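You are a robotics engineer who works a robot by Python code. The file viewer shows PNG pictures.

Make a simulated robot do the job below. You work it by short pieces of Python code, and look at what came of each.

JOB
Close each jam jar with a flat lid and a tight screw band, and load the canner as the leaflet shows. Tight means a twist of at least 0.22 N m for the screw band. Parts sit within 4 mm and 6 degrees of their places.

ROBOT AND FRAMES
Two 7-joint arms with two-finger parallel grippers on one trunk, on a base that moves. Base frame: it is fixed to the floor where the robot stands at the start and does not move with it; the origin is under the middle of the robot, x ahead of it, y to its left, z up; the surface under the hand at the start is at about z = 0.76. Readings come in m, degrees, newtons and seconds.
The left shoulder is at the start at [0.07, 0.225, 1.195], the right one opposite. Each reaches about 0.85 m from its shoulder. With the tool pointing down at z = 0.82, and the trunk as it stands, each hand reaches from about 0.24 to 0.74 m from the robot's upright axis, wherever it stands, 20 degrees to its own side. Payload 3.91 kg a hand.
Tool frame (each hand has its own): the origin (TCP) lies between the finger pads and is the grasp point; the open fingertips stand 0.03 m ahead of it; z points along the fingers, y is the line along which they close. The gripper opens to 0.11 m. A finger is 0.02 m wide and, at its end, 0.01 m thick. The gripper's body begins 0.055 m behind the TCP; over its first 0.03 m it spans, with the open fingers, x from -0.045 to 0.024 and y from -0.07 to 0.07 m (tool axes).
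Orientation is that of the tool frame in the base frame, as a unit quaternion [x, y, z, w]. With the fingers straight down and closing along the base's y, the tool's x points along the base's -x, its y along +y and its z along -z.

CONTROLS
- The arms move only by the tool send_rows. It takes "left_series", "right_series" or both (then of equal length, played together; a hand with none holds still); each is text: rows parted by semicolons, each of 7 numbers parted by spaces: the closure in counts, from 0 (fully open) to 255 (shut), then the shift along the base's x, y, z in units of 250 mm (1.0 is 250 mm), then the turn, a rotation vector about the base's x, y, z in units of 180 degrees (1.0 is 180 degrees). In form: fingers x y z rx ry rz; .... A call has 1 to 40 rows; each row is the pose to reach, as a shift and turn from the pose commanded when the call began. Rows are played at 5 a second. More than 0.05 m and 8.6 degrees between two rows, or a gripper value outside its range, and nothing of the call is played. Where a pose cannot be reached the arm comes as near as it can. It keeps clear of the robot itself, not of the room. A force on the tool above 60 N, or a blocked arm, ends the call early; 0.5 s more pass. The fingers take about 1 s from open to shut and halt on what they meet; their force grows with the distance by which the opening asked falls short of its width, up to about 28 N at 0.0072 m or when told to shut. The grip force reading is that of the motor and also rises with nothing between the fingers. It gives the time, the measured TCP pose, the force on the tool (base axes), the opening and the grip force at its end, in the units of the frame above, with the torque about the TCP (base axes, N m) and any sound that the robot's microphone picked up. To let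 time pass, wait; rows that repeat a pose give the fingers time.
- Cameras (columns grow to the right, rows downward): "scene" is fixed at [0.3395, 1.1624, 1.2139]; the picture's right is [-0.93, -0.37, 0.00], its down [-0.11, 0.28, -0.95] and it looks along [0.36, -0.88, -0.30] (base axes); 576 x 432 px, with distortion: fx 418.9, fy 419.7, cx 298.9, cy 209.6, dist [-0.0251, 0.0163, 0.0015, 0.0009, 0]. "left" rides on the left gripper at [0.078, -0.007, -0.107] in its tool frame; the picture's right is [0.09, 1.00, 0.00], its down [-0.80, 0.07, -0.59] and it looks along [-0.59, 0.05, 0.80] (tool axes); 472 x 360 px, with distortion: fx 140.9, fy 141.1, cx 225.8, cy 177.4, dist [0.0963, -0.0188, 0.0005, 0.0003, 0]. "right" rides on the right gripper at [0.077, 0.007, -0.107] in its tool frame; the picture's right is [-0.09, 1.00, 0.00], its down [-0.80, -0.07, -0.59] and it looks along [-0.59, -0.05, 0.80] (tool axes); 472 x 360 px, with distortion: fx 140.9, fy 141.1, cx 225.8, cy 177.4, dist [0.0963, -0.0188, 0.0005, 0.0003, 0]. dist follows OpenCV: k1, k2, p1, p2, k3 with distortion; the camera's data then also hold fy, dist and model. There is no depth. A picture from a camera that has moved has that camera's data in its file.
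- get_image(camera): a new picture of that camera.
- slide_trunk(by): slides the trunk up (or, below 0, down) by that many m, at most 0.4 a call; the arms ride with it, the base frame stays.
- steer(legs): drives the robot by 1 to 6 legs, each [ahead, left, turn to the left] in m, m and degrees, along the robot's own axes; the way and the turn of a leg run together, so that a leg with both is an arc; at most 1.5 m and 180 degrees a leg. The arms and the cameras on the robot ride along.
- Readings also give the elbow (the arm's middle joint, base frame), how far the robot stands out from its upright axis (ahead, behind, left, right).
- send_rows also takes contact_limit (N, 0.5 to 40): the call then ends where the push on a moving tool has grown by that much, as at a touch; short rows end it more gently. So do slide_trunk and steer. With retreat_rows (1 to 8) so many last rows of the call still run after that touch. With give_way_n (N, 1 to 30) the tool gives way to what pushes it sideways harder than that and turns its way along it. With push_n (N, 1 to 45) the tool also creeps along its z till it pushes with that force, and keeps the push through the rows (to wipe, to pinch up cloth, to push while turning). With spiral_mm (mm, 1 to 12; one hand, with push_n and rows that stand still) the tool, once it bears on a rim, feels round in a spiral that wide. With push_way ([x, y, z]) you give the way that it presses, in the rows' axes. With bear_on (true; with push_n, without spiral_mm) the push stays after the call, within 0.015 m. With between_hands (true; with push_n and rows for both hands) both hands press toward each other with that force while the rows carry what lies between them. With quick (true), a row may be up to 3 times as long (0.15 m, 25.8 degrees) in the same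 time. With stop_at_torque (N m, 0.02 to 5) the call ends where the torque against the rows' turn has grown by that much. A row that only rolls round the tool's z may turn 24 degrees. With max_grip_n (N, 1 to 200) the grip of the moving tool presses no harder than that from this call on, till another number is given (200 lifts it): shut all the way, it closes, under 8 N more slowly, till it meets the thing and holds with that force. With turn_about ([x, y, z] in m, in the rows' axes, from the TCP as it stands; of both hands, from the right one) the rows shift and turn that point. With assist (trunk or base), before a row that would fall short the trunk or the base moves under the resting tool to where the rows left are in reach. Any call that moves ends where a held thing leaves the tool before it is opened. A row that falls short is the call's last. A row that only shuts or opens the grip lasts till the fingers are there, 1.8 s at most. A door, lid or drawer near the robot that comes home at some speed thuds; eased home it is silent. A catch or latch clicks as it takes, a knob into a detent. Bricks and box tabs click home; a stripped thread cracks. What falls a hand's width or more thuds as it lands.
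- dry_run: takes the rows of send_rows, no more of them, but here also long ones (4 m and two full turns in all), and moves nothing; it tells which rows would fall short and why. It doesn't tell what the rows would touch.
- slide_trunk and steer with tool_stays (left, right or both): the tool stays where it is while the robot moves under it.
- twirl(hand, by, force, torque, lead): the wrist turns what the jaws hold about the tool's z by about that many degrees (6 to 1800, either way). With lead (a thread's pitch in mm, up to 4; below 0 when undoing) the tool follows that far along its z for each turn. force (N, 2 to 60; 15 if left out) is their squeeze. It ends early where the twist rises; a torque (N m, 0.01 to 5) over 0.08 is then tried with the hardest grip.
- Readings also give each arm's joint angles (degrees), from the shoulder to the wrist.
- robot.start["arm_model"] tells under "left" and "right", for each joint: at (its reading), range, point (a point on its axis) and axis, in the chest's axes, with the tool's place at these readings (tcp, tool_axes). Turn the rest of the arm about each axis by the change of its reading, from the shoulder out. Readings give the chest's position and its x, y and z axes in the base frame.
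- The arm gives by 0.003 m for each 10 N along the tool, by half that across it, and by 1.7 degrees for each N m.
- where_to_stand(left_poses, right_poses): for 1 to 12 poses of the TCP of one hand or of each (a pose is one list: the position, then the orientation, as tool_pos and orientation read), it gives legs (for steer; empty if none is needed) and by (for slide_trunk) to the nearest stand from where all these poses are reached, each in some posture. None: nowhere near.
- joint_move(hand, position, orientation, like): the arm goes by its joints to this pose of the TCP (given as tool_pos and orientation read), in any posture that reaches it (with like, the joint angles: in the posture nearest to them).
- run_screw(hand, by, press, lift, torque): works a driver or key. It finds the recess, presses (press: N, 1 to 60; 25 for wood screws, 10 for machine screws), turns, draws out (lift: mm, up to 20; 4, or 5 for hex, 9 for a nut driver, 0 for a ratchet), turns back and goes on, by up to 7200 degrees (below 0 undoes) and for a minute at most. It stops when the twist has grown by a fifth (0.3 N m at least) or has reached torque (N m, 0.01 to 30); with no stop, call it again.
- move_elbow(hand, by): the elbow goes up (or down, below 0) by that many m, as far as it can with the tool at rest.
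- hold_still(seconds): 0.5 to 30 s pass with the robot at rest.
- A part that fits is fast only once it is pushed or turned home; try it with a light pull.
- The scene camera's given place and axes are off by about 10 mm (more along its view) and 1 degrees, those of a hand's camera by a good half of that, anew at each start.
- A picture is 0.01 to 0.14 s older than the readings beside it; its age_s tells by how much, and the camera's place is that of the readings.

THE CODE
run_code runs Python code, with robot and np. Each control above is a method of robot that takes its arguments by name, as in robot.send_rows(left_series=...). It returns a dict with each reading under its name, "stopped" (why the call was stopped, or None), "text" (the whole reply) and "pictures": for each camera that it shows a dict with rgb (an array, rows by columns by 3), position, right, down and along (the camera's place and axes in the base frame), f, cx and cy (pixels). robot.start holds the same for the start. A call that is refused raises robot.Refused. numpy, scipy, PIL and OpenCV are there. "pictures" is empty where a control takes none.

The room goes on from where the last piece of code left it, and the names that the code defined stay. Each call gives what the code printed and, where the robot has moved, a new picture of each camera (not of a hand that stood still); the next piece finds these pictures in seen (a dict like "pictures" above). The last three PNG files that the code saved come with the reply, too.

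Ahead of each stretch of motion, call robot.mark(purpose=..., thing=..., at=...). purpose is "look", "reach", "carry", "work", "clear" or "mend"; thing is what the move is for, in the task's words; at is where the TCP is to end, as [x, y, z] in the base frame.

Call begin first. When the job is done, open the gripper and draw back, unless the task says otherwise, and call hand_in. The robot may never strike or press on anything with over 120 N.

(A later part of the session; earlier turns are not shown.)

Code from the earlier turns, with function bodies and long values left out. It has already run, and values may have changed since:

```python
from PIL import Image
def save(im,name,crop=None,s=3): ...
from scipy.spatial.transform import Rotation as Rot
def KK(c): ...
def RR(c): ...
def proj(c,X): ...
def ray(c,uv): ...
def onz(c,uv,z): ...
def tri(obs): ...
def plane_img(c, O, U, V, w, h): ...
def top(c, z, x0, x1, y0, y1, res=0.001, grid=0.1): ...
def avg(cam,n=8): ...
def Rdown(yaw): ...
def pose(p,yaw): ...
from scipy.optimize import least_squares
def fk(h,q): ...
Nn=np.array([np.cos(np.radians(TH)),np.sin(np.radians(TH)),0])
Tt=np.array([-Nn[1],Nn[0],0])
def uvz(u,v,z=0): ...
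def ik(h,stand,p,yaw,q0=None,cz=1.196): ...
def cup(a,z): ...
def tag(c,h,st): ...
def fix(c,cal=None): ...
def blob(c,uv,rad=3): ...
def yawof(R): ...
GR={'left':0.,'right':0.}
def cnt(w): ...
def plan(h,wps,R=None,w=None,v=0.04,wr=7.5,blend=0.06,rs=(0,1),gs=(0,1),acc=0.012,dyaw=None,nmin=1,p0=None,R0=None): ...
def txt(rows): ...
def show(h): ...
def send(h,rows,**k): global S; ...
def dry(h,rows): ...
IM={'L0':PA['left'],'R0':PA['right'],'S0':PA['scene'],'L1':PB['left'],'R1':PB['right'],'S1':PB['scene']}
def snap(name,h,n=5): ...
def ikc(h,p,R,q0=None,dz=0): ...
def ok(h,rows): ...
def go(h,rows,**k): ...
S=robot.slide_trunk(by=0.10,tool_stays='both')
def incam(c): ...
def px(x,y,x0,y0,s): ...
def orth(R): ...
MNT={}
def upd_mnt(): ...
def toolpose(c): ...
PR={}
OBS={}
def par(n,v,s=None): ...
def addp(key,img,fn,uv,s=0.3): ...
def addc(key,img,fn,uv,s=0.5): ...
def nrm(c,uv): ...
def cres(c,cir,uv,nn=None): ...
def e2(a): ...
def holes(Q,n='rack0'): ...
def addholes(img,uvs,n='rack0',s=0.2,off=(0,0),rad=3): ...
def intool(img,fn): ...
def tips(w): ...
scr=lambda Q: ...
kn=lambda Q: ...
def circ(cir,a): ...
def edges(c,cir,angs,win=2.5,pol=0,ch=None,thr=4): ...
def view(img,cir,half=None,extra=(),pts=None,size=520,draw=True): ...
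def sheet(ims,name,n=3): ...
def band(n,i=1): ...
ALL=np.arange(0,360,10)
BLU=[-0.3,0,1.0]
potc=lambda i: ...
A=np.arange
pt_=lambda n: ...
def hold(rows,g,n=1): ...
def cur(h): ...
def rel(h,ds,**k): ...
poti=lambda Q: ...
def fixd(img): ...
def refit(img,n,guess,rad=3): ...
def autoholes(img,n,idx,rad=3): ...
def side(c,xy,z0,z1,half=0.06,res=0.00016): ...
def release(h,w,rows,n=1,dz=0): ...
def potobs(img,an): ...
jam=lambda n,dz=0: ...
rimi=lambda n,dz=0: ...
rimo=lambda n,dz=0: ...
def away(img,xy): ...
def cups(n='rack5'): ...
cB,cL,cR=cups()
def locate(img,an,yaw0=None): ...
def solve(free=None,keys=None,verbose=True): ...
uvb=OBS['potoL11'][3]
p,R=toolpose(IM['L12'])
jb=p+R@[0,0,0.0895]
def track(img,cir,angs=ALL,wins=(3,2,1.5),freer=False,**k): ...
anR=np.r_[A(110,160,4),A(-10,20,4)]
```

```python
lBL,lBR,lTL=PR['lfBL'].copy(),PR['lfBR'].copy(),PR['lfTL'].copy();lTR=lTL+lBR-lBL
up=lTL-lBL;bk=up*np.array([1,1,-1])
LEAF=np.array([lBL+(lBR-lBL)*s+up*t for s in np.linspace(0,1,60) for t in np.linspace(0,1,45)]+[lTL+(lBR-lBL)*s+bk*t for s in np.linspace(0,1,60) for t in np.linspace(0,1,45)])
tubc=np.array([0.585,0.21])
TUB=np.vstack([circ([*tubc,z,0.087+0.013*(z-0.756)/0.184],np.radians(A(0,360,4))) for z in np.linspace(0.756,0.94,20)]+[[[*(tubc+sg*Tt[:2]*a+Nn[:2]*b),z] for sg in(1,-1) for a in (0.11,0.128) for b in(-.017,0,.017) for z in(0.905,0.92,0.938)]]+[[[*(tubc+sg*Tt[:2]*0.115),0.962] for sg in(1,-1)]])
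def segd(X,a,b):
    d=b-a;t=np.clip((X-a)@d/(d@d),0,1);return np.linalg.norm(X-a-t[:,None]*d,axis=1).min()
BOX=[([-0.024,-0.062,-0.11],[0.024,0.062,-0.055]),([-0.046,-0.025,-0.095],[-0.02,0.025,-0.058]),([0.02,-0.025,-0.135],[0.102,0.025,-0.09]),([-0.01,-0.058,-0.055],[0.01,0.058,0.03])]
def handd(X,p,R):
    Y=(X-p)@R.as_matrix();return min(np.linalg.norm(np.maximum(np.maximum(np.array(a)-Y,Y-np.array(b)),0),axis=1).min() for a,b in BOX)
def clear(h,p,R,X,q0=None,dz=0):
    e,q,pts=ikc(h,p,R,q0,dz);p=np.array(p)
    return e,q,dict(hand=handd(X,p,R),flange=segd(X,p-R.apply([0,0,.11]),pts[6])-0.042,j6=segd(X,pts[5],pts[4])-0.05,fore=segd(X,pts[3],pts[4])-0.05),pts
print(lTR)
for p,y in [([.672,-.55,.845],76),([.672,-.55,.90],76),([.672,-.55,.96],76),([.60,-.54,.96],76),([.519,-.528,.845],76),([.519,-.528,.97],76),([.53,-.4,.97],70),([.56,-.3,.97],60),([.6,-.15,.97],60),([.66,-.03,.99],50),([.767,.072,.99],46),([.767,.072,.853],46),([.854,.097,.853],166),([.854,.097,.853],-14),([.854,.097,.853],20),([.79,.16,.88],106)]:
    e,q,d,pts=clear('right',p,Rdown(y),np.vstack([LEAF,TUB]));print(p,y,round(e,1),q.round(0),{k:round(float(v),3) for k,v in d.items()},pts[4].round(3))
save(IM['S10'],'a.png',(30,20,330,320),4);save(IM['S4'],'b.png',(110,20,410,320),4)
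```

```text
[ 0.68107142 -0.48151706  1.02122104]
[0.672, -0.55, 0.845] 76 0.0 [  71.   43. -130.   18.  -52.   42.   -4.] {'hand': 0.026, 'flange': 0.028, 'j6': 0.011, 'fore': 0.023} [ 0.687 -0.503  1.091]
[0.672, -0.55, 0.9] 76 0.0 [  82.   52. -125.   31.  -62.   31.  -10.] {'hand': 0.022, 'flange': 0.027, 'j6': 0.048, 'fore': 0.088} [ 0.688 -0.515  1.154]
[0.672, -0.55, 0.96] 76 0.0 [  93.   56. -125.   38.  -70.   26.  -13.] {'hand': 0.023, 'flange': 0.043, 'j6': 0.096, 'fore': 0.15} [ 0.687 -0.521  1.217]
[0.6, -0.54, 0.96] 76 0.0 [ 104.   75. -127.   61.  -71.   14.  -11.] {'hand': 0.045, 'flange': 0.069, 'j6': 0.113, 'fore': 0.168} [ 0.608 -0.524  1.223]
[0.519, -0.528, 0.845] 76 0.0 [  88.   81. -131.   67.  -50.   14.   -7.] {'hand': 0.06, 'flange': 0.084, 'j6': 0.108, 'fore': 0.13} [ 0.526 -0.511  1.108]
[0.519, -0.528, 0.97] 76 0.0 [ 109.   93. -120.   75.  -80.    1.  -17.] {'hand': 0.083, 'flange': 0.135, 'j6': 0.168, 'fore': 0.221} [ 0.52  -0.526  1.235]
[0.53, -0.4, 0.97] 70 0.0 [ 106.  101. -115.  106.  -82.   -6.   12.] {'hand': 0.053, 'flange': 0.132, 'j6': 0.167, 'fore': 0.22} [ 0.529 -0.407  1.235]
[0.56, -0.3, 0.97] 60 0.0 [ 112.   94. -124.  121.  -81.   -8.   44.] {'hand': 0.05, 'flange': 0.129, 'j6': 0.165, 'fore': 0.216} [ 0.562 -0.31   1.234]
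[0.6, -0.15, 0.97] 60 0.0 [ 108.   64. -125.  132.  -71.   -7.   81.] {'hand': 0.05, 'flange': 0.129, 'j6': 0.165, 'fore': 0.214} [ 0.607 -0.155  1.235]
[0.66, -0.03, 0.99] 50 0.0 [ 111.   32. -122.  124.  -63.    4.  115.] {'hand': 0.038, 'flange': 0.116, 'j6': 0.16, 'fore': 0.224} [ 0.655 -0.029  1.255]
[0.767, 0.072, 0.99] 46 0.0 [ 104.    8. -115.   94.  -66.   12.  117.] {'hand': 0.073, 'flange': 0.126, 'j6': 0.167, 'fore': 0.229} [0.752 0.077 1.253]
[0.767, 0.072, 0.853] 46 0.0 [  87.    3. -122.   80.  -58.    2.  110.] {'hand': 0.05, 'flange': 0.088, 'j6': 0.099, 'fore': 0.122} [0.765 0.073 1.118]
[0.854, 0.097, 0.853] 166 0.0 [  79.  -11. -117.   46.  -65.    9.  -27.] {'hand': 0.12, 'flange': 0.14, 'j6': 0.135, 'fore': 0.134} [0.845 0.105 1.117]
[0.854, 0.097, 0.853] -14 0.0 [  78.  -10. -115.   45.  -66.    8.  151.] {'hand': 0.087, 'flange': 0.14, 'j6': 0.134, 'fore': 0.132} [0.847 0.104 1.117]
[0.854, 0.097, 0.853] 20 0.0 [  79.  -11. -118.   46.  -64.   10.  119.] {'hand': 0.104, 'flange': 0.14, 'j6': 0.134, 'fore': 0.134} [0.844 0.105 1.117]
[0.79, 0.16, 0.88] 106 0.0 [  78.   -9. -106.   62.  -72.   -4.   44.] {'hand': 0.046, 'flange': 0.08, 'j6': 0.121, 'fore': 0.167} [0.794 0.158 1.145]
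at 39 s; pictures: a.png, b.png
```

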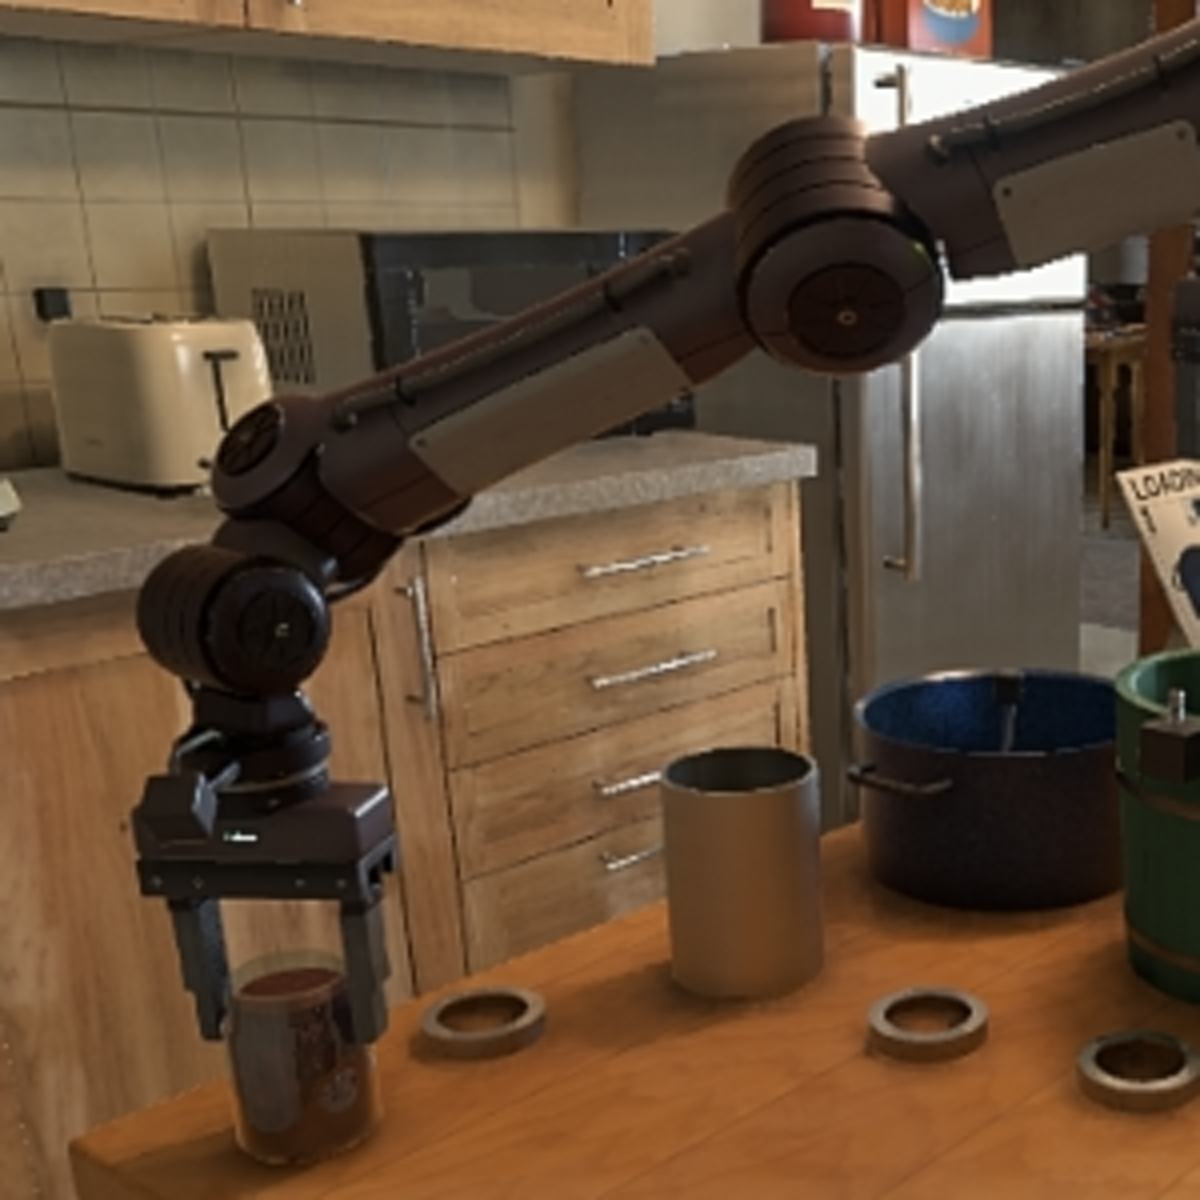

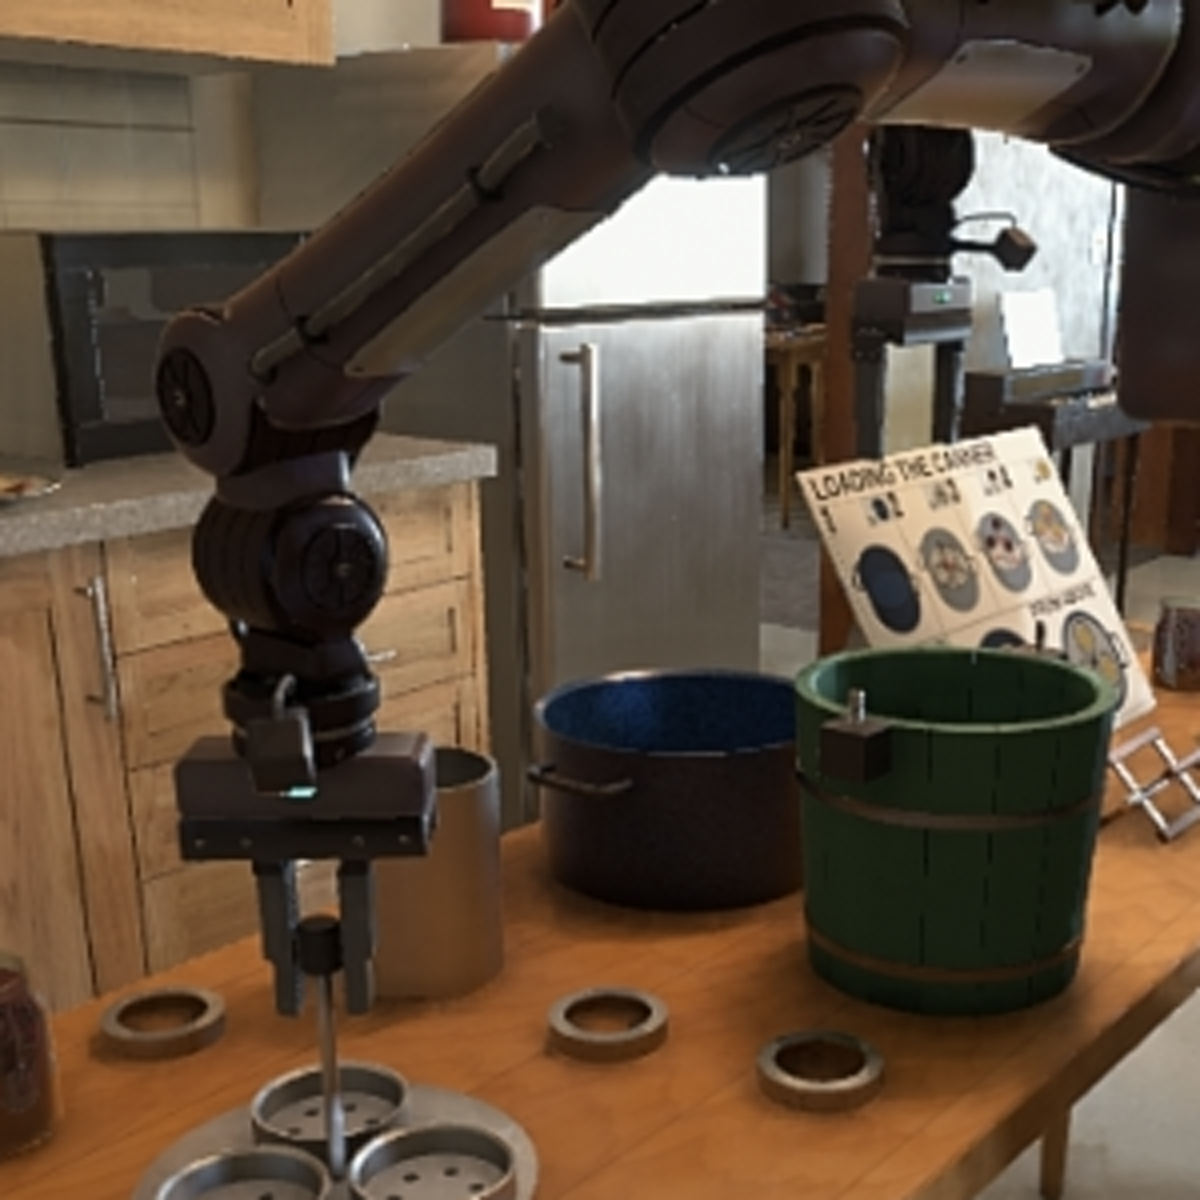

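```python
CAN=np.vstack([circ([*PR['can'][:2],z,0.047],np.radians(A(0,360,10))) for z in np.linspace(0.76,0.893,12)])
ENV=np.vstack([LEAF,TUB,CAN])
def check(h,rows,jar=False,X=None):
    X=ENV if X is None else X;p0,R0=cur(h);q=None;m={}
    for i,r in enumerate(rows):
        p=p0+r[1:4]*.25;R=Rot.from_rotvec(r[4:]*np.pi)*R0;e,q,d,pts=clear(h,p,R,X,q)
        if jar: d['jar']=segd(X,p,p-[0,0,0.07])-0.04
        for k,v in d.items():
            if k not in m or v<m[k][0]: m[k]=(round(float(v),3),i)
    print('clearance',m);return min(v[0] for v in m.values())
def both(l,r,**k):
    global S
    n=max(len(l),len(r));l=hold(l,l[-1][0],n-len(l));r=hold(r,r[-1][0],n-len(r))
    t=robot.dry_run(left_series=txt(l),right_series=txt(r))['text'];print(n,t)
    if 'short' in t: raise RuntimeError('short')
    S=robot.send_rows(left_series=txt(l),right_series=txt(r),**k);GR['left']=l[-1][0];GR['right']=r[-1][0];show('left');show('right')
GR['left']=cnt(0.086)
lrows=release('left',0.086,plan('left',[[0.791,0.162,0.96],[0.87,0.34,1.04]],Rdown(-20),blend=0.03,rs=(0.3,1),v=0.03,acc=0.008))
rrows=plan('right',[[0.60,-0.15,0.99],[0.53,-0.40,0.965],[0.519,-0.528,0.95],[0.519,-0.528,0.897]],Rdown(60),w=0.095,blend=[0.05,0.08,0.03],rs=(0.15,0.9),v=0.04)
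assert check('left',lrows)>0.02 and check('right',rrows)>0.02
robot.mark(purpose='reach',thing='jam jar',at=[0.519,-0.528,0.845])
both(lrows,rrows)
c=snap('R13','right',10);snap('L13','left',10);snap('S13','scene');save(c,'a.png',(40,0,472,240),4);save(IM['L13'],'b.png',(0,0,300,200),5)
```

```text
clearance {'hand': (0.047, 2), 'flange': (0.073, 0), 'j6': (0.103, 0), 'fore': (0.163, 0)}
clearance {'hand': (0.047, 11), 'flange': (0.104, 16), 'j6': (0.13, 16), 'fore': (0.163, 16)}
17 every row is in reach
left t 44.0 p [0.8699 0.3397 1.0401] yaw -20.0 z [-0.001  0.001 -1.   ] w 0.086 g 0.0 F [-0.1, 1.0, 1.0] T [-0.01, -0.03, -0.01] 
   q [113.1, 52.9, -119.7, 102.3, -76.5, 11.0, 129.8] elb [0.6856, 0.5581, 1.3663] chest [0.3431, 0.1671, 1.299] stop None
   >> left joints allow a turn about the tool's z of: [310.0, -40.0]
   >> right joints allow a turn about the tool's z of: [170.0, -170.0]
right t 44.0 p [ 0.5174 -0.5273  0.8996] yaw 60.0 z [ 0.     0.003 -1.   ] w 0.094 g 0.0 F [-0.3, -0.1, 1.1] T [-0.03, -0.01, -0.02] 
   q [86.8, 89.7, -114.5, 72.3, -63.3, 8.3, 1.9] elb [0.3124, -0.3659, 1.2888] chest [0.3431, 0.1671, 1.299] stop None
   >> left joints allow a turn about the tool's z of: [310.0, -40.0]
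   >> right joints allow a turn about the tool's z of: [170.0, -170.0]
at 44 s; pictures: scene, right, left, a.png, b.png
```

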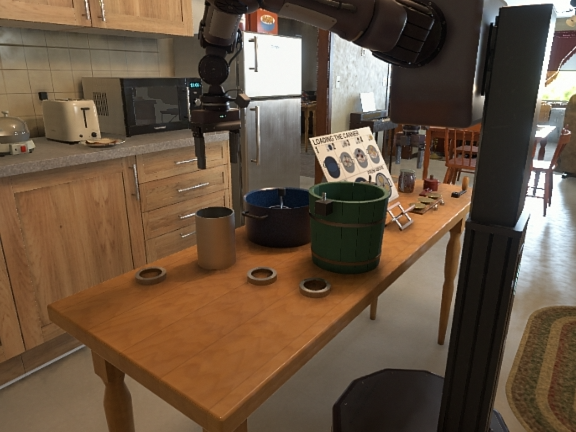

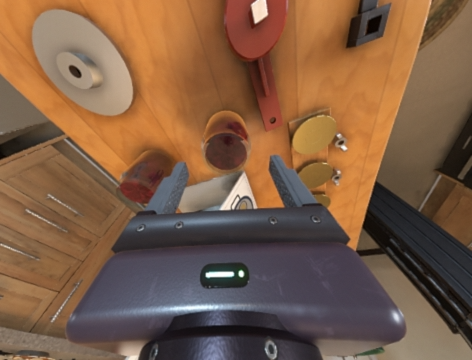

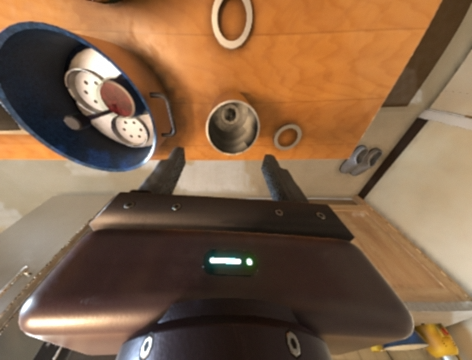

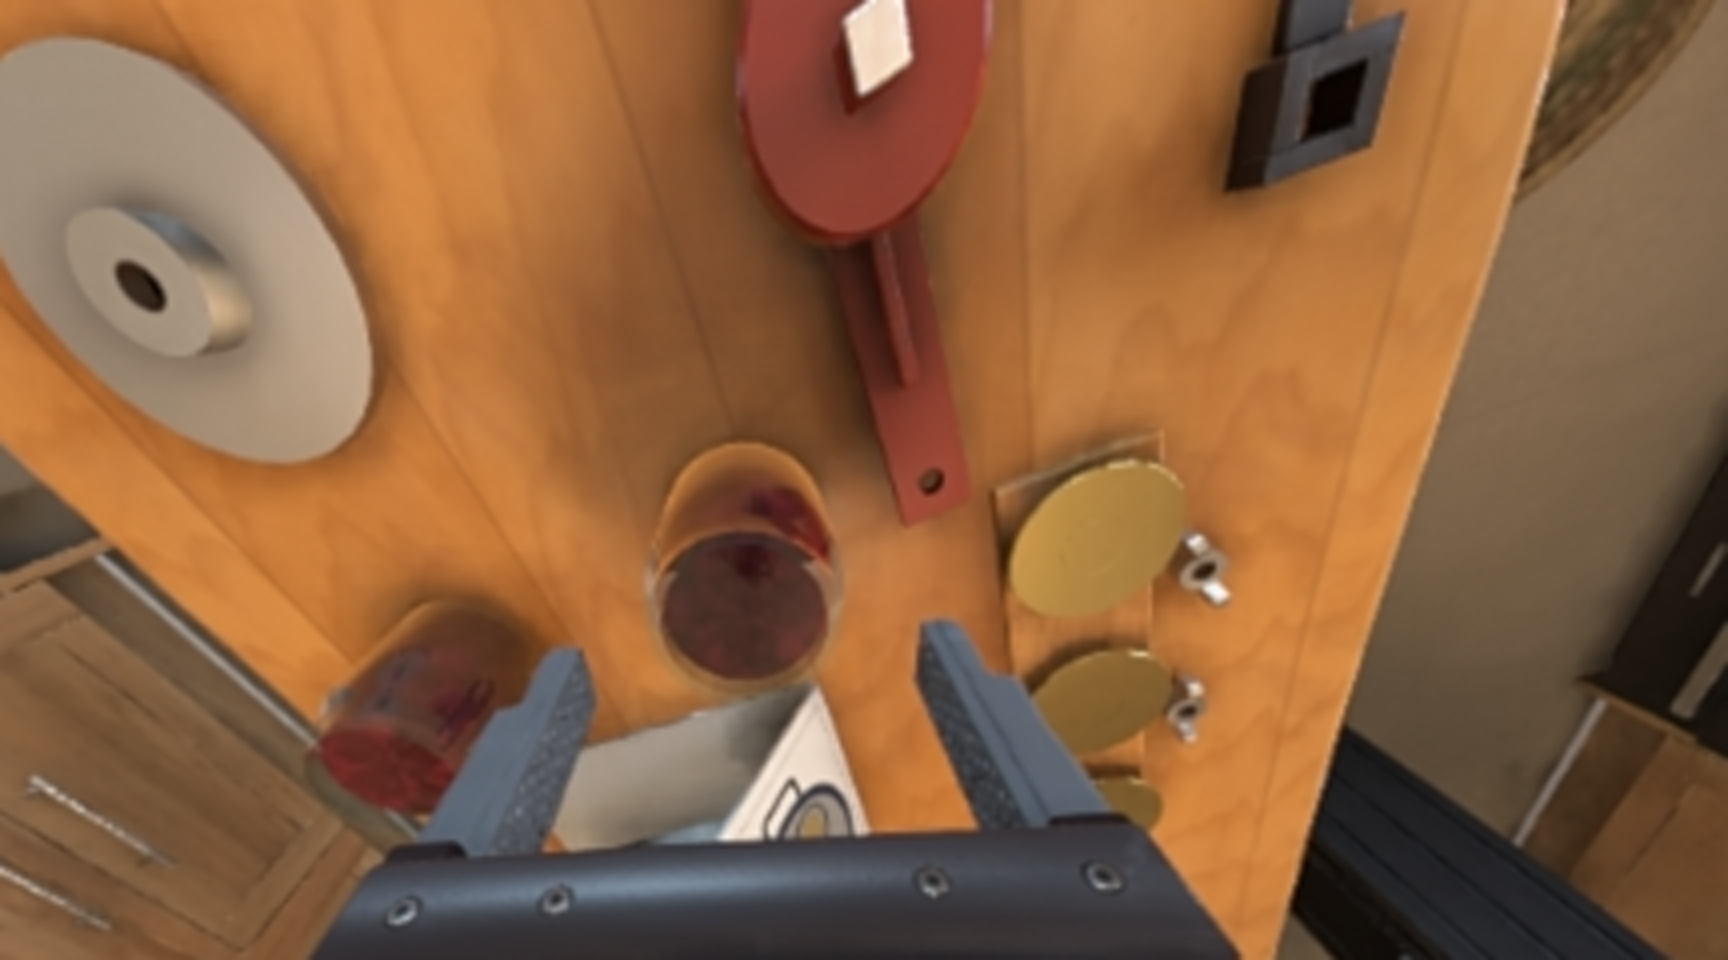

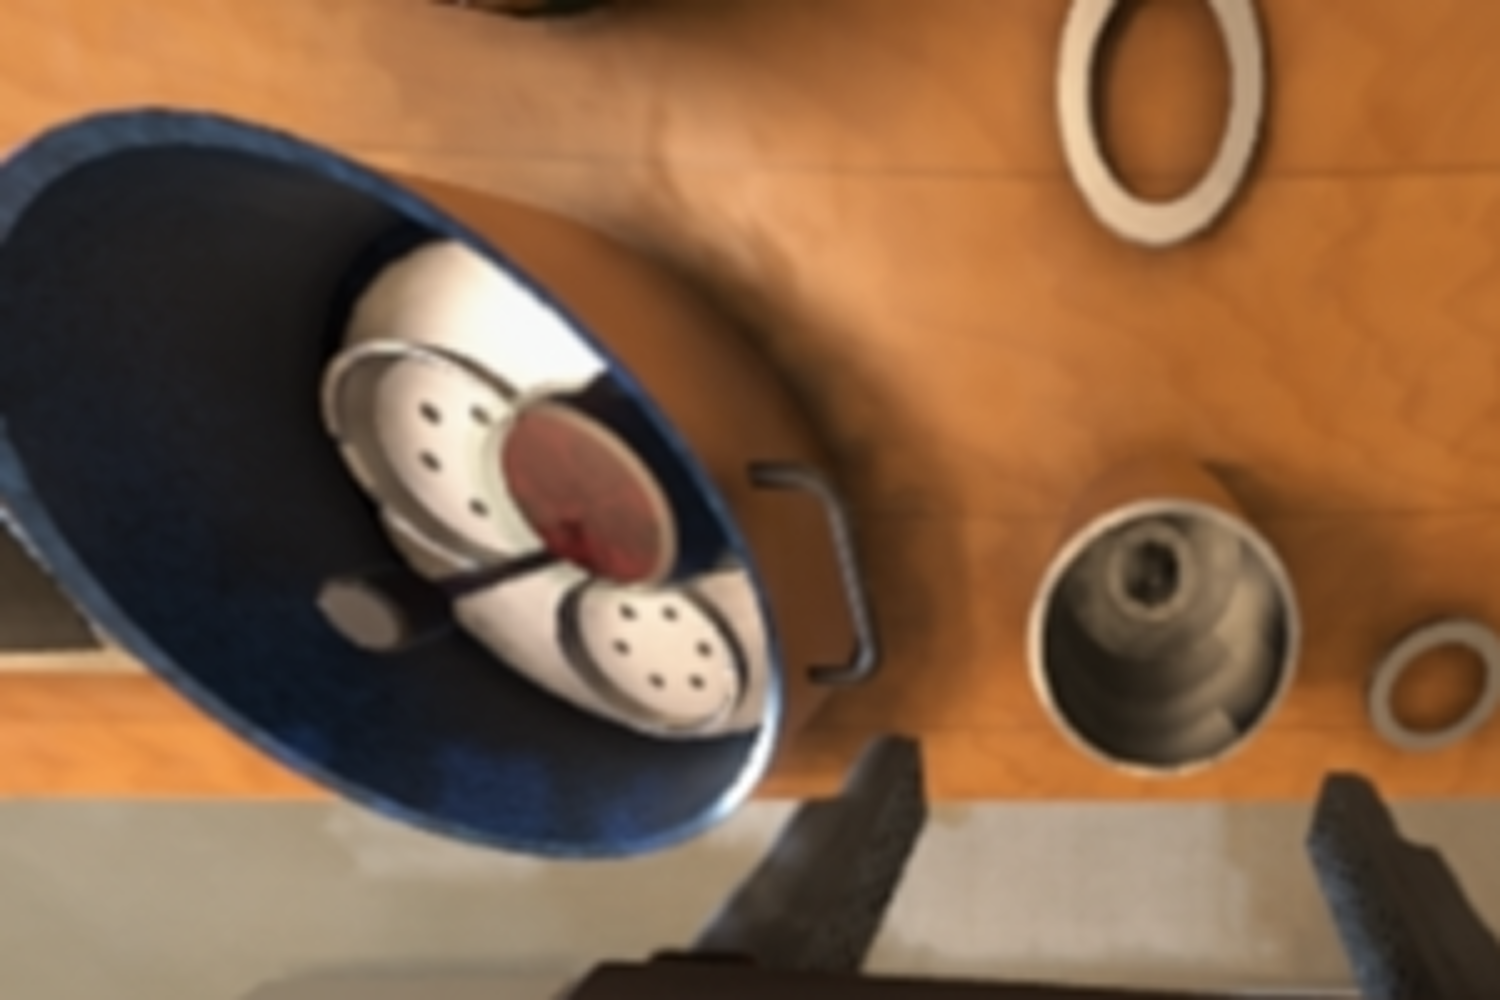

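```python
def dpar(img):
    c=IM[img];par('d'+img,(c['tp']-toolpose(c)[0])/2,0.0007)
upd_mnt();print(MNT)
for k in list(OBS):
    if OBS[k][1] in ('R9','R11','R12','L7'): del OBS[k]
for n in ['rkR9','rkR11','rkR12','dR9','dR11','dR12','rack4','dL7']: del PR[n]
o=OBS['holesR6'];del OBS['holesR6'];del PR['rkR6'];addholes('R6',o[3],'rack3',rad=2.5)
for k in [n[1:] for n in PR if n[0]=='d']+['L13','R13']: dpar(k)
def leftref(img):
    potobs(img,np.r_[A(-60,60,5),A(100,235,5)])
    ci,uv=track(img,PR['can'],ALL,wins=(1.5,1.2),pol=1,thr=2);addc('can'+img,img,lambda Q:Q['can'],uv,0.5)
    for b in('b2','b3'):
        ci,uv=track(img,band(b,2)(PR),ALL,wins=(1.5,1.2,1.2),pol=1,ch=BLU);addc(b+img,img,band(b,2),uv,0.4)
    return ['poto'+img,'can'+img,'b2'+img,'b3'+img]
leftref('L13');par('rack6',[0.8052,0.1095,0.764,-0.258],[.05,.05,.002,.5])
addholes('L13',[px(x,y,0,0,5) for x,y in [(430,411),(430,460),(478,508),(627,612),(669,612),(704,649),(696,681),(656,680),(621,646)]],'rack6',rad=2.6)
par('lidg',[0.782,0.031],0.01);par('l1',[0.446,-0.281]);par('l2',[0.425,-0.362]);par('l3',[0.403,-0.444])
lid=lambda n:(lambda Q:[*Q[n],*Q['lidg']])
YG=[-0.6,1,0]
for n,img,an_ in [('l1','R0',ALL),('l2','R0',ALL),('l3','R0',ALL),('l3','R13',ALL),('l2','R13',A(70,320,10)),('l1','R1',A(-60,40,10)),('l2','R1',A(-60,40,10))]:
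    ci,uv=track(img,lid(n)(PR),an_,wins=(3,2,1.2),pol=-1,ch=YG,thr=2,freer=True);addc(n+img,img,lid(n),uv,0.4);print(n,img,ci.round(4),len(uv))
def from_top(img,z,x1,y1,res,i,j): return proj(fixd(img),[[x1-j*res,y1-i*res,z]])[0]
for n,g,u0,u1,r0,r1 in [('wn1',[.388,-.32,.77],(294,435),(1187,710),1.6,2.5),('wn2',[.368,-.40,.77],(479,484),(1204,569),1.6,3),('rb',[.44,-.5,.765],(717,303),(931,481),2.5,5)]:
    par(n,g);addp(n+'0','R0',pt_(n),blob(IM['R0'],from_top('R0',.785,.56,-.2,.0004,*u0),r0),0.3);addp(n+'1','R13',pt_(n),px(*u1,40,0,4),0.4)
addp('lfBR13','R13',pt_('lfBR'),px(817,683,40,0,4),.7)
addp('tipR13','R13',intool('R13',tips(.095)),[px(x,y,40,0,4) for x,y in [(582,649),(597,700),(922,622),(916,678)]],0.5)
solve()
sheet([view(fixd('R13'),[0.519,-0.528,0.847,0.0295],0.05,extra=[[0.519,-0.528,0.8373,0.0277]],size=600),view(fixd('R13'),[0.672,-0.55,0.847,0.0295],0.05,extra=[[0.672,-0.55,0.8373,0.0277]],size=600),view(fixd('L13'),[*cups('rack6')[1],0.855,0.0295],0.05,extra=[[*cups('rack6')[1],0.8453,0.0277]],size=600),view(fixd('R0'),[0.519,-0.528,0.847,0.0295],0.05,extra=[[0.519,-0.528,0.8373,0.0277]],size=600),view(fixd('R0'),[0.672,-0.55,0.847,0.0295],0.05,extra=[[0.672,-0.55,0.8373,0.0277]],size=600),view(fixd('L9'),[0.9885,0.6114,0.847,0.0295],0.05,extra=[[0.9885,0.6114,0.8373,0.0277]],size=600)],'a.png')
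```

```text
{'left': (array([ 0.0776   , -0.0066   , -0.1068459]), array([[ 0.08794424,  0.99612525, -0.00054095],
       [-0.80141615,  0.07043154, -0.59394575],
       [-0.59160626,  0.05266763,  0.80450491]])), 'right': (array([ 0.0774    ,  0.00661632, -0.1066    ]), array([[-0.0881155 ,  0.99610985, -0.00090927],
       [-0.80090973, -0.07139085, -0.59451405],
       [-0.59226621, -0.05165766,  0.80408471]]))}
R6 [ 0  1  2  3  4  5 13 14] [2.3 2.7 2.6 2.8 2.7 2.6 1.7 1.8]
L13 [15 16 17  3  2  1  0  5  4] [1.5 1.7 1.5 1.7 1.8 1.7 1.8 1.8 2. ]
l1 R0 [ 0.4459 -0.2828  0.782   0.0312] 36
l2 R0 [ 0.4245 -0.3648  0.782   0.0315] 35
l3 R0 [ 0.4033 -0.4468  0.782   0.0317] 35
l3 R13 [ 0.4058 -0.4483  0.782   0.0312] 34
l2 R13 [ 0.4279 -0.3656  0.782   0.0327] 24
l1 R1 [ 0.4475 -0.2819  0.782   0.0325] 10
l2 R1 [ 0.4277 -0.3643  0.782   0.0316] 10
scene [-0.0113  0.003  -0.0295  0.0121 -0.0227  0.0052] +- [1.4 1.5 1.5 1.3 1.3 0.8]
left [ 0.      0.003  -0.002  -0.0034 -0.0081 -0.0012] +- [0.1 0.4 0.8 1.  0.6 0.7]
right [-0.0009 -0.0061 -0.0087  0.0053  0.0045  0.0022] +- [0.1 0.4 0.8 1.2 0.7 0.7]
rack0 [ 0.7885  0.5855  0.7613 -0.9182] +- [0.5 0.5 0.8 1.3]
rackg [0.052  0.0201 0.525 ] +- [0.1 0.  1.7]
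tip [0.0092 0.0007 0.0304] +- [0.2 0.2 0.6]
screw [ 0.0226  0.0253  0.0461 -0.0627] +- [0.6 0.2 0.4 0.9]
knob [0.8988] +- [1.1]
pot [0.8022 0.1103 0.8762 0.1054 0.1114] +- [0.3 0.3 0.8 0.2 0.2]
can [0.8789 0.3518 0.8932 0.0442] +- [0.4 0.3 0.8 0.1]
bandg [0.7716 0.0355 0.0251] +- [0.8 0.1 0.1]
b1 [0.6   0.396] +- [0.5 0.5]
b2 [0.7343 0.3894] +- [0.4 0.4]
b3 [0.9769 0.4871] +- [0.4 0.4]
lfBL [ 0.6409 -0.0361  0.7618] +- [0.7 0.8 1.7]
lfTL [ 0.7881 -0.0744  1.0223] +- [1.4 0.9 1.4]
lfBR [ 0.5326 -0.443   0.7632] +- [1.1 1.2 1.8]
rack1 [ 0.7891  0.5865  0.762  -0.9172] +- [0.7 0.8 1.1 1.8]
rack2 [ 0.8013  0.112   0.8952 -0.2479] +- [0.4 0.3 0.8 1.4]
dL0 [-0.0009 -0.0006 -0.0001] +- [0.4 0.5 0.6]
dL1 [-0.0007 -0.0001 -0.0001] +- [0.3 0.3 0.3]
dL2 [-0.0014 -0.0002  0.0001] +- [0.3 0.3 0.3]
dL3 [-0.0004 -0.0014  0.0003] +- [0.4 0.4 0.4]
dL4 [-0.0001 -0.0003 -0.0004] +- [0.7 0.7 0.7]
dL5 [-0.0023 -0.0003  0.0002] +- [0.2 0.3 0.3]
dR0 [ 0.0006 -0.0011  0.    ] +- [0.4 0.5 0.6]
dR1 [ 0.0006 -0.0011 -0.0003] +- [0.4 0.4 0.4]
dR5 [-0.      0.0007  0.0004] +- [0.4 0.4 0.4]
rack3 [ 0.8025  0.107   0.7656 -0.2475] +- [0.4 0.3 0.9 1.7]
potz [0.873] +- [0.9]
dL6 [ 0.     -0.001  -0.0001] +- [0.3 0.2 0.3]
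rack5 [ 0.8019  0.1095  0.7655 -0.2478] +- [0.4 0.3 0.9 1.8]
dL8 [-0.0006 -0.0005  0.0001] +- [0.3 0.3 0.3]
jA [0.9845 0.611 ] +- [50. 50.]
jarg [0.84  0.025 0.849 0.025 0.028] +- [5. 2. 5. 2. 2.]
dL9 [ 0.0003 -0.0011  0.0002] +- [0.4 0.5 0.4]
dL11 [0.0001 0.0005 0.0001] +- [0.3 0.3 0.3]
dL12 [ 0.0002 -0.0001 -0.0003] +- [0.3 0.3 0.3]
dR6 [0.0001 0.0008 0.0007] +- [0.4 0.4 0.4]
dL13 [-0.0017 -0.0004 -0.0005] +- [0.3 0.3 0.3]
dR13 [-0.0005 -0.0009 -0.0006] +- [0.5 0.6 0.6]
rack6 [ 0.804   0.1089  0.7648 -0.2619] +- [0.4 0.7 1.1 3.8]
lidg [0.7809 0.0317] +- [1.  0.1]
l1 [ 0.4465 -0.2828] +- [0.6 0.5]
l2 [ 0.4253 -0.3654] +- [0.6 0.6]
l3 [ 0.4039 -0.4479] +- [0.7 0.6]
wn1 [ 0.388  -0.3248  0.7682] +- [0.8 0.9 1.3]
wn2 [ 0.3674 -0.4024  0.7683] +- [0.8 0.8 1.3]
rb [ 0.4443 -0.5037  0.7663] +- [0.8 0.8 1.4]
{'holesL1': 0.08, 'holesL2': 0.06, 'holesL3': 0.06, 'holesS1': 0.1, 'holesL0': 0.25, 'tipL1': 0.34, 'tipL3': 0.16, 'scrL1': 0.12, 'scrS3': 0.17, 'knL3': 0.08, 'knS3': 0.1, 'b1L0i': 0.12, 'b1L0o': 0.15, 'b1L3i': 0.13, 'b1L3o': 0.21, 'b1S1i': 0.12, 'b2L2i': 0.11, 'b2L2o': 0.15, 'b2S1i': 0.16, 'b2R1i': 0.09, 'b3L1i': 0.14, 'b3L1o': 0.13, 'b3L2i': 0.09, 'b3L2o': 0.18, 'b3S1i': 0.13, 'potiL1': 0.18, 'potiL2': 0.2, 'potiR1': 0.19, 'potiS1': 0.19, 'potoL1': 0.31, 'potoR1': 0.14, 'canL1': 0.13, 'canL2': 0.3, 'canR1': 0.13, 'canS1': 0.19, 'tipR1': 0.37, 'scrR1': 0.2, 'lfBL0': 0.18, 'lfBL1': 0.14, 'lfBL2': 0.06, 'lfTL1': 0.16, 'lfTL2': 0.41, 'lfTL3': 0.44, 'lfBR0': 0.01, 'lfBR1': 0.1, 'holesL4': 0.08, 'holesL5': 0.07, 'holesR5': 0.1, 'potoL5': 0.2, 'canL5': 0.13, 'b2L5i': 0.11, 'b2R5i': 0.12, 'lfBL5': 0.23, 'holesL6': 0.07, 'potoL6': 0.4, 'potiL6': 3.46, 'holesL8': 0.06, 'potoL8': 0.3, 'b2L9i': 0.13, 'b3L9i': 0.16, 'potoL11': 0.2, 'potoL12': 0.16, 'potoR6': 0.11, 'b2R6': 0.1, 'holesR6':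 0.14, 'potoL13': 0.35, 'canL13': 0.18, 'b2L13': 0.14, 'b3L13': 0.1, 'holesL13': 0.06, 'l1R0': 0.15, 'l2R0': 0.14, 'l3R0': 0.25, 'l3R13': 0.26, 'l2R13': 0.59, 'l1R1': 0.18, 'l2R1': 0.37, 'wn10': 0.03, 'wn11': 0.04, 'wn20': 0.03, 'wn21': 0.04, 'rb0': 0.08, 'rb1': 0.08, 'lfBR13': 0.07, 'tipR13': 0.25}
at 44 s; pictures: a.png
```

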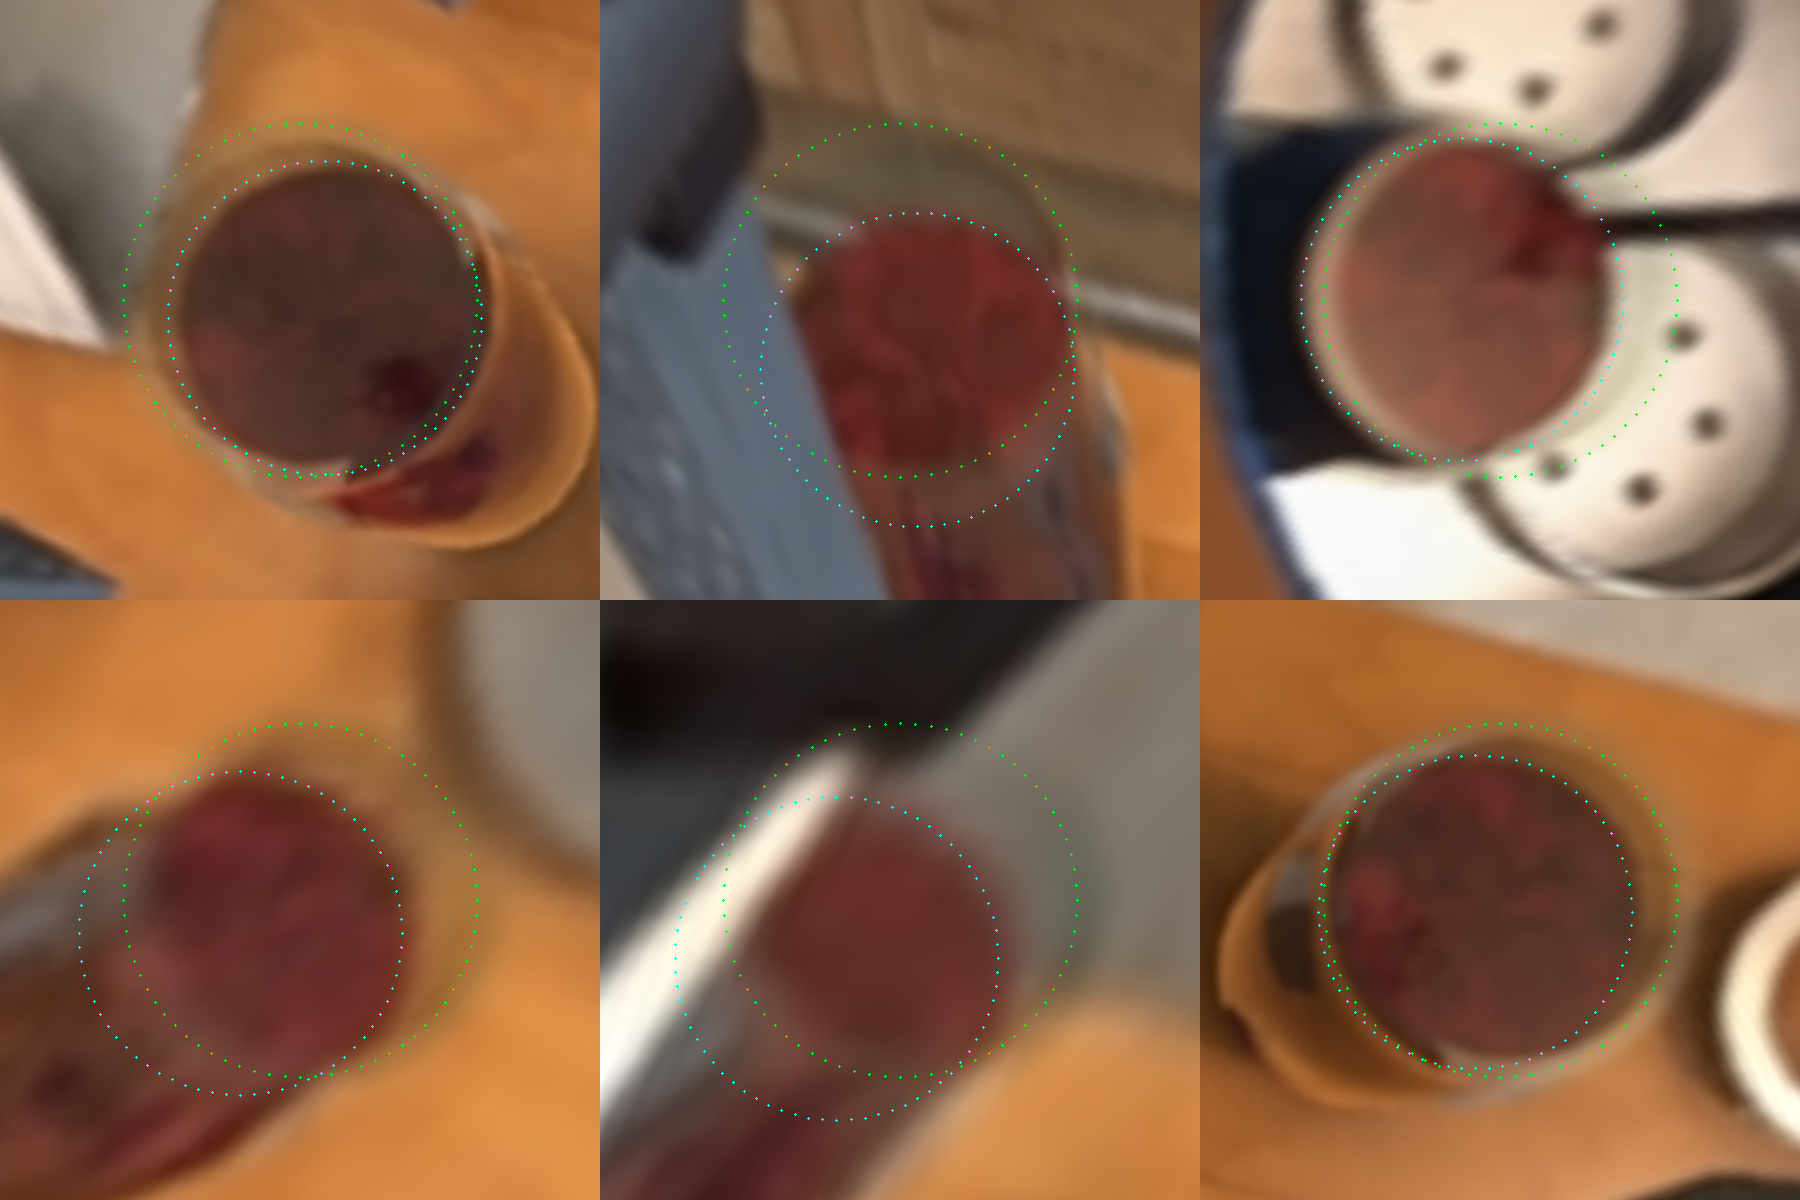

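```python
del OBS['potiL6'];del OBS['l2R13']
ci,uv=track('R13',lid('l2')(PR),A(140,320,10),wins=(1.5,1.2),pol=-1,ch=YG,thr=2);addc('l2R13','R13',lid('l2'),uv,0.4)
par('jA',[0.987,0.6114]);par('jB',[0.5183,-0.5295]);par('jC',[0.672,-0.552]);par('jarg',[0.840,0.0265,0.8495,0.0265,0.0295],[.005,.002,.005,.002,.002])
def jamobs(n,img,dz=0,span=65):
    a0=away(img,PR[n]);ci,uv=track(img,jam(n,dz)(PR),a0+A(-span,span+1,7),wins=(2,1.5,1.2),pol=1,ch=[0,1,0],thr=2);addc('jam'+n+img,img,jam(n,dz),uv,0.4);return ci
for n,img in [('jA','L2'),('jA','L3'),('jA','L4'),('jA','L9'),('jA','S7'),('jB','R13'),('jB','R0')]: jamobs(n,img)
for n,img in [('jC','R13'),('jC','R0')]: jamobs(n,img,span=35)
for img in ['L3','L4','S7']:
    a0=away(img,PR['jA']);c2,uv=track(img,rimi('jA')(PR),a0+180+A(-50,51,7),wins=(1.5,1.2),pol=1,ch=[0,1,0],thr=2);addc('rimi'+img,img,lambda Q:[*Q['jA'],Q['jarg'][2],Q['jarg'][1]],uv,0.6)
solve(verbose=False)
for n in ['left','right','pot','rack6','jA','jB','jC','jarg','lidg','l1','l2','l3','bandg']: print(n,PR[n].round(4))
def tcp(img): p,R=toolpose(IM[img]);return p+PR['d'+img]
d=PR['jB']-tcp('R13')[:2];print(tcp('R13'),d);assert np.linalg.norm(d)<0.005
dz=0.8455-tcp('R13')[2]
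robot.mark(purpose='reach',thing='jam jar',at=[*map(float,PR['jB']),0.845])
go('right',hold(rel('right',[[*d,-0.017],[*d,dz]],w=0.085,v=0.015,acc=0.007,blend=0.01),255))
c=snap('R14','right',10);save(c,'a.png',(40,0,472,240),4)
```

```text
left [ 0.      0.0029 -0.0021 -0.0029 -0.0081 -0.0015]
right [-0.0009 -0.0063 -0.0087  0.0062  0.0043  0.0019]
pot [0.8023 0.1104 0.8762 0.1054 0.1114]
rack6 [ 0.8041  0.109   0.7648 -0.2624]
jA [0.9887 0.6102]
jB [ 0.5181 -0.5296]
jC [ 0.6702 -0.5517]
jarg [0.8389 0.0267 0.8484 0.0265 0.0295]
lidg [0.7807 0.0317]
l1 [ 0.4466 -0.2828]
l2 [ 0.4254 -0.3655]
l3 [ 0.4039 -0.4477]
bandg [0.7717 0.0355 0.0251]
[ 0.51710197 -0.52761158  0.89942918] [ 0.00103882 -0.00203585]
6 rows: every row is in reach
right t 46.6 p [ 0.519  -0.5277  0.8444] yaw 60.0 z [-0.003  0.003 -1.   ] w 0.0686 g 27.8 F [-0.7, 0.8, 1.1] T [-0.02, -0.02, 0.0] 
   q [77.6, 82.6, -118.4, 66.3, -51.3, 13.7, 6.2] elb [0.3467, -0.3659, 1.2773] chest [0.3431, 0.1674, 1.299] stop None
   >> right joints allow a turn about the tool's z of: [170.0, -180.0]
at 47 s; pictures: scene, right, a.png
```

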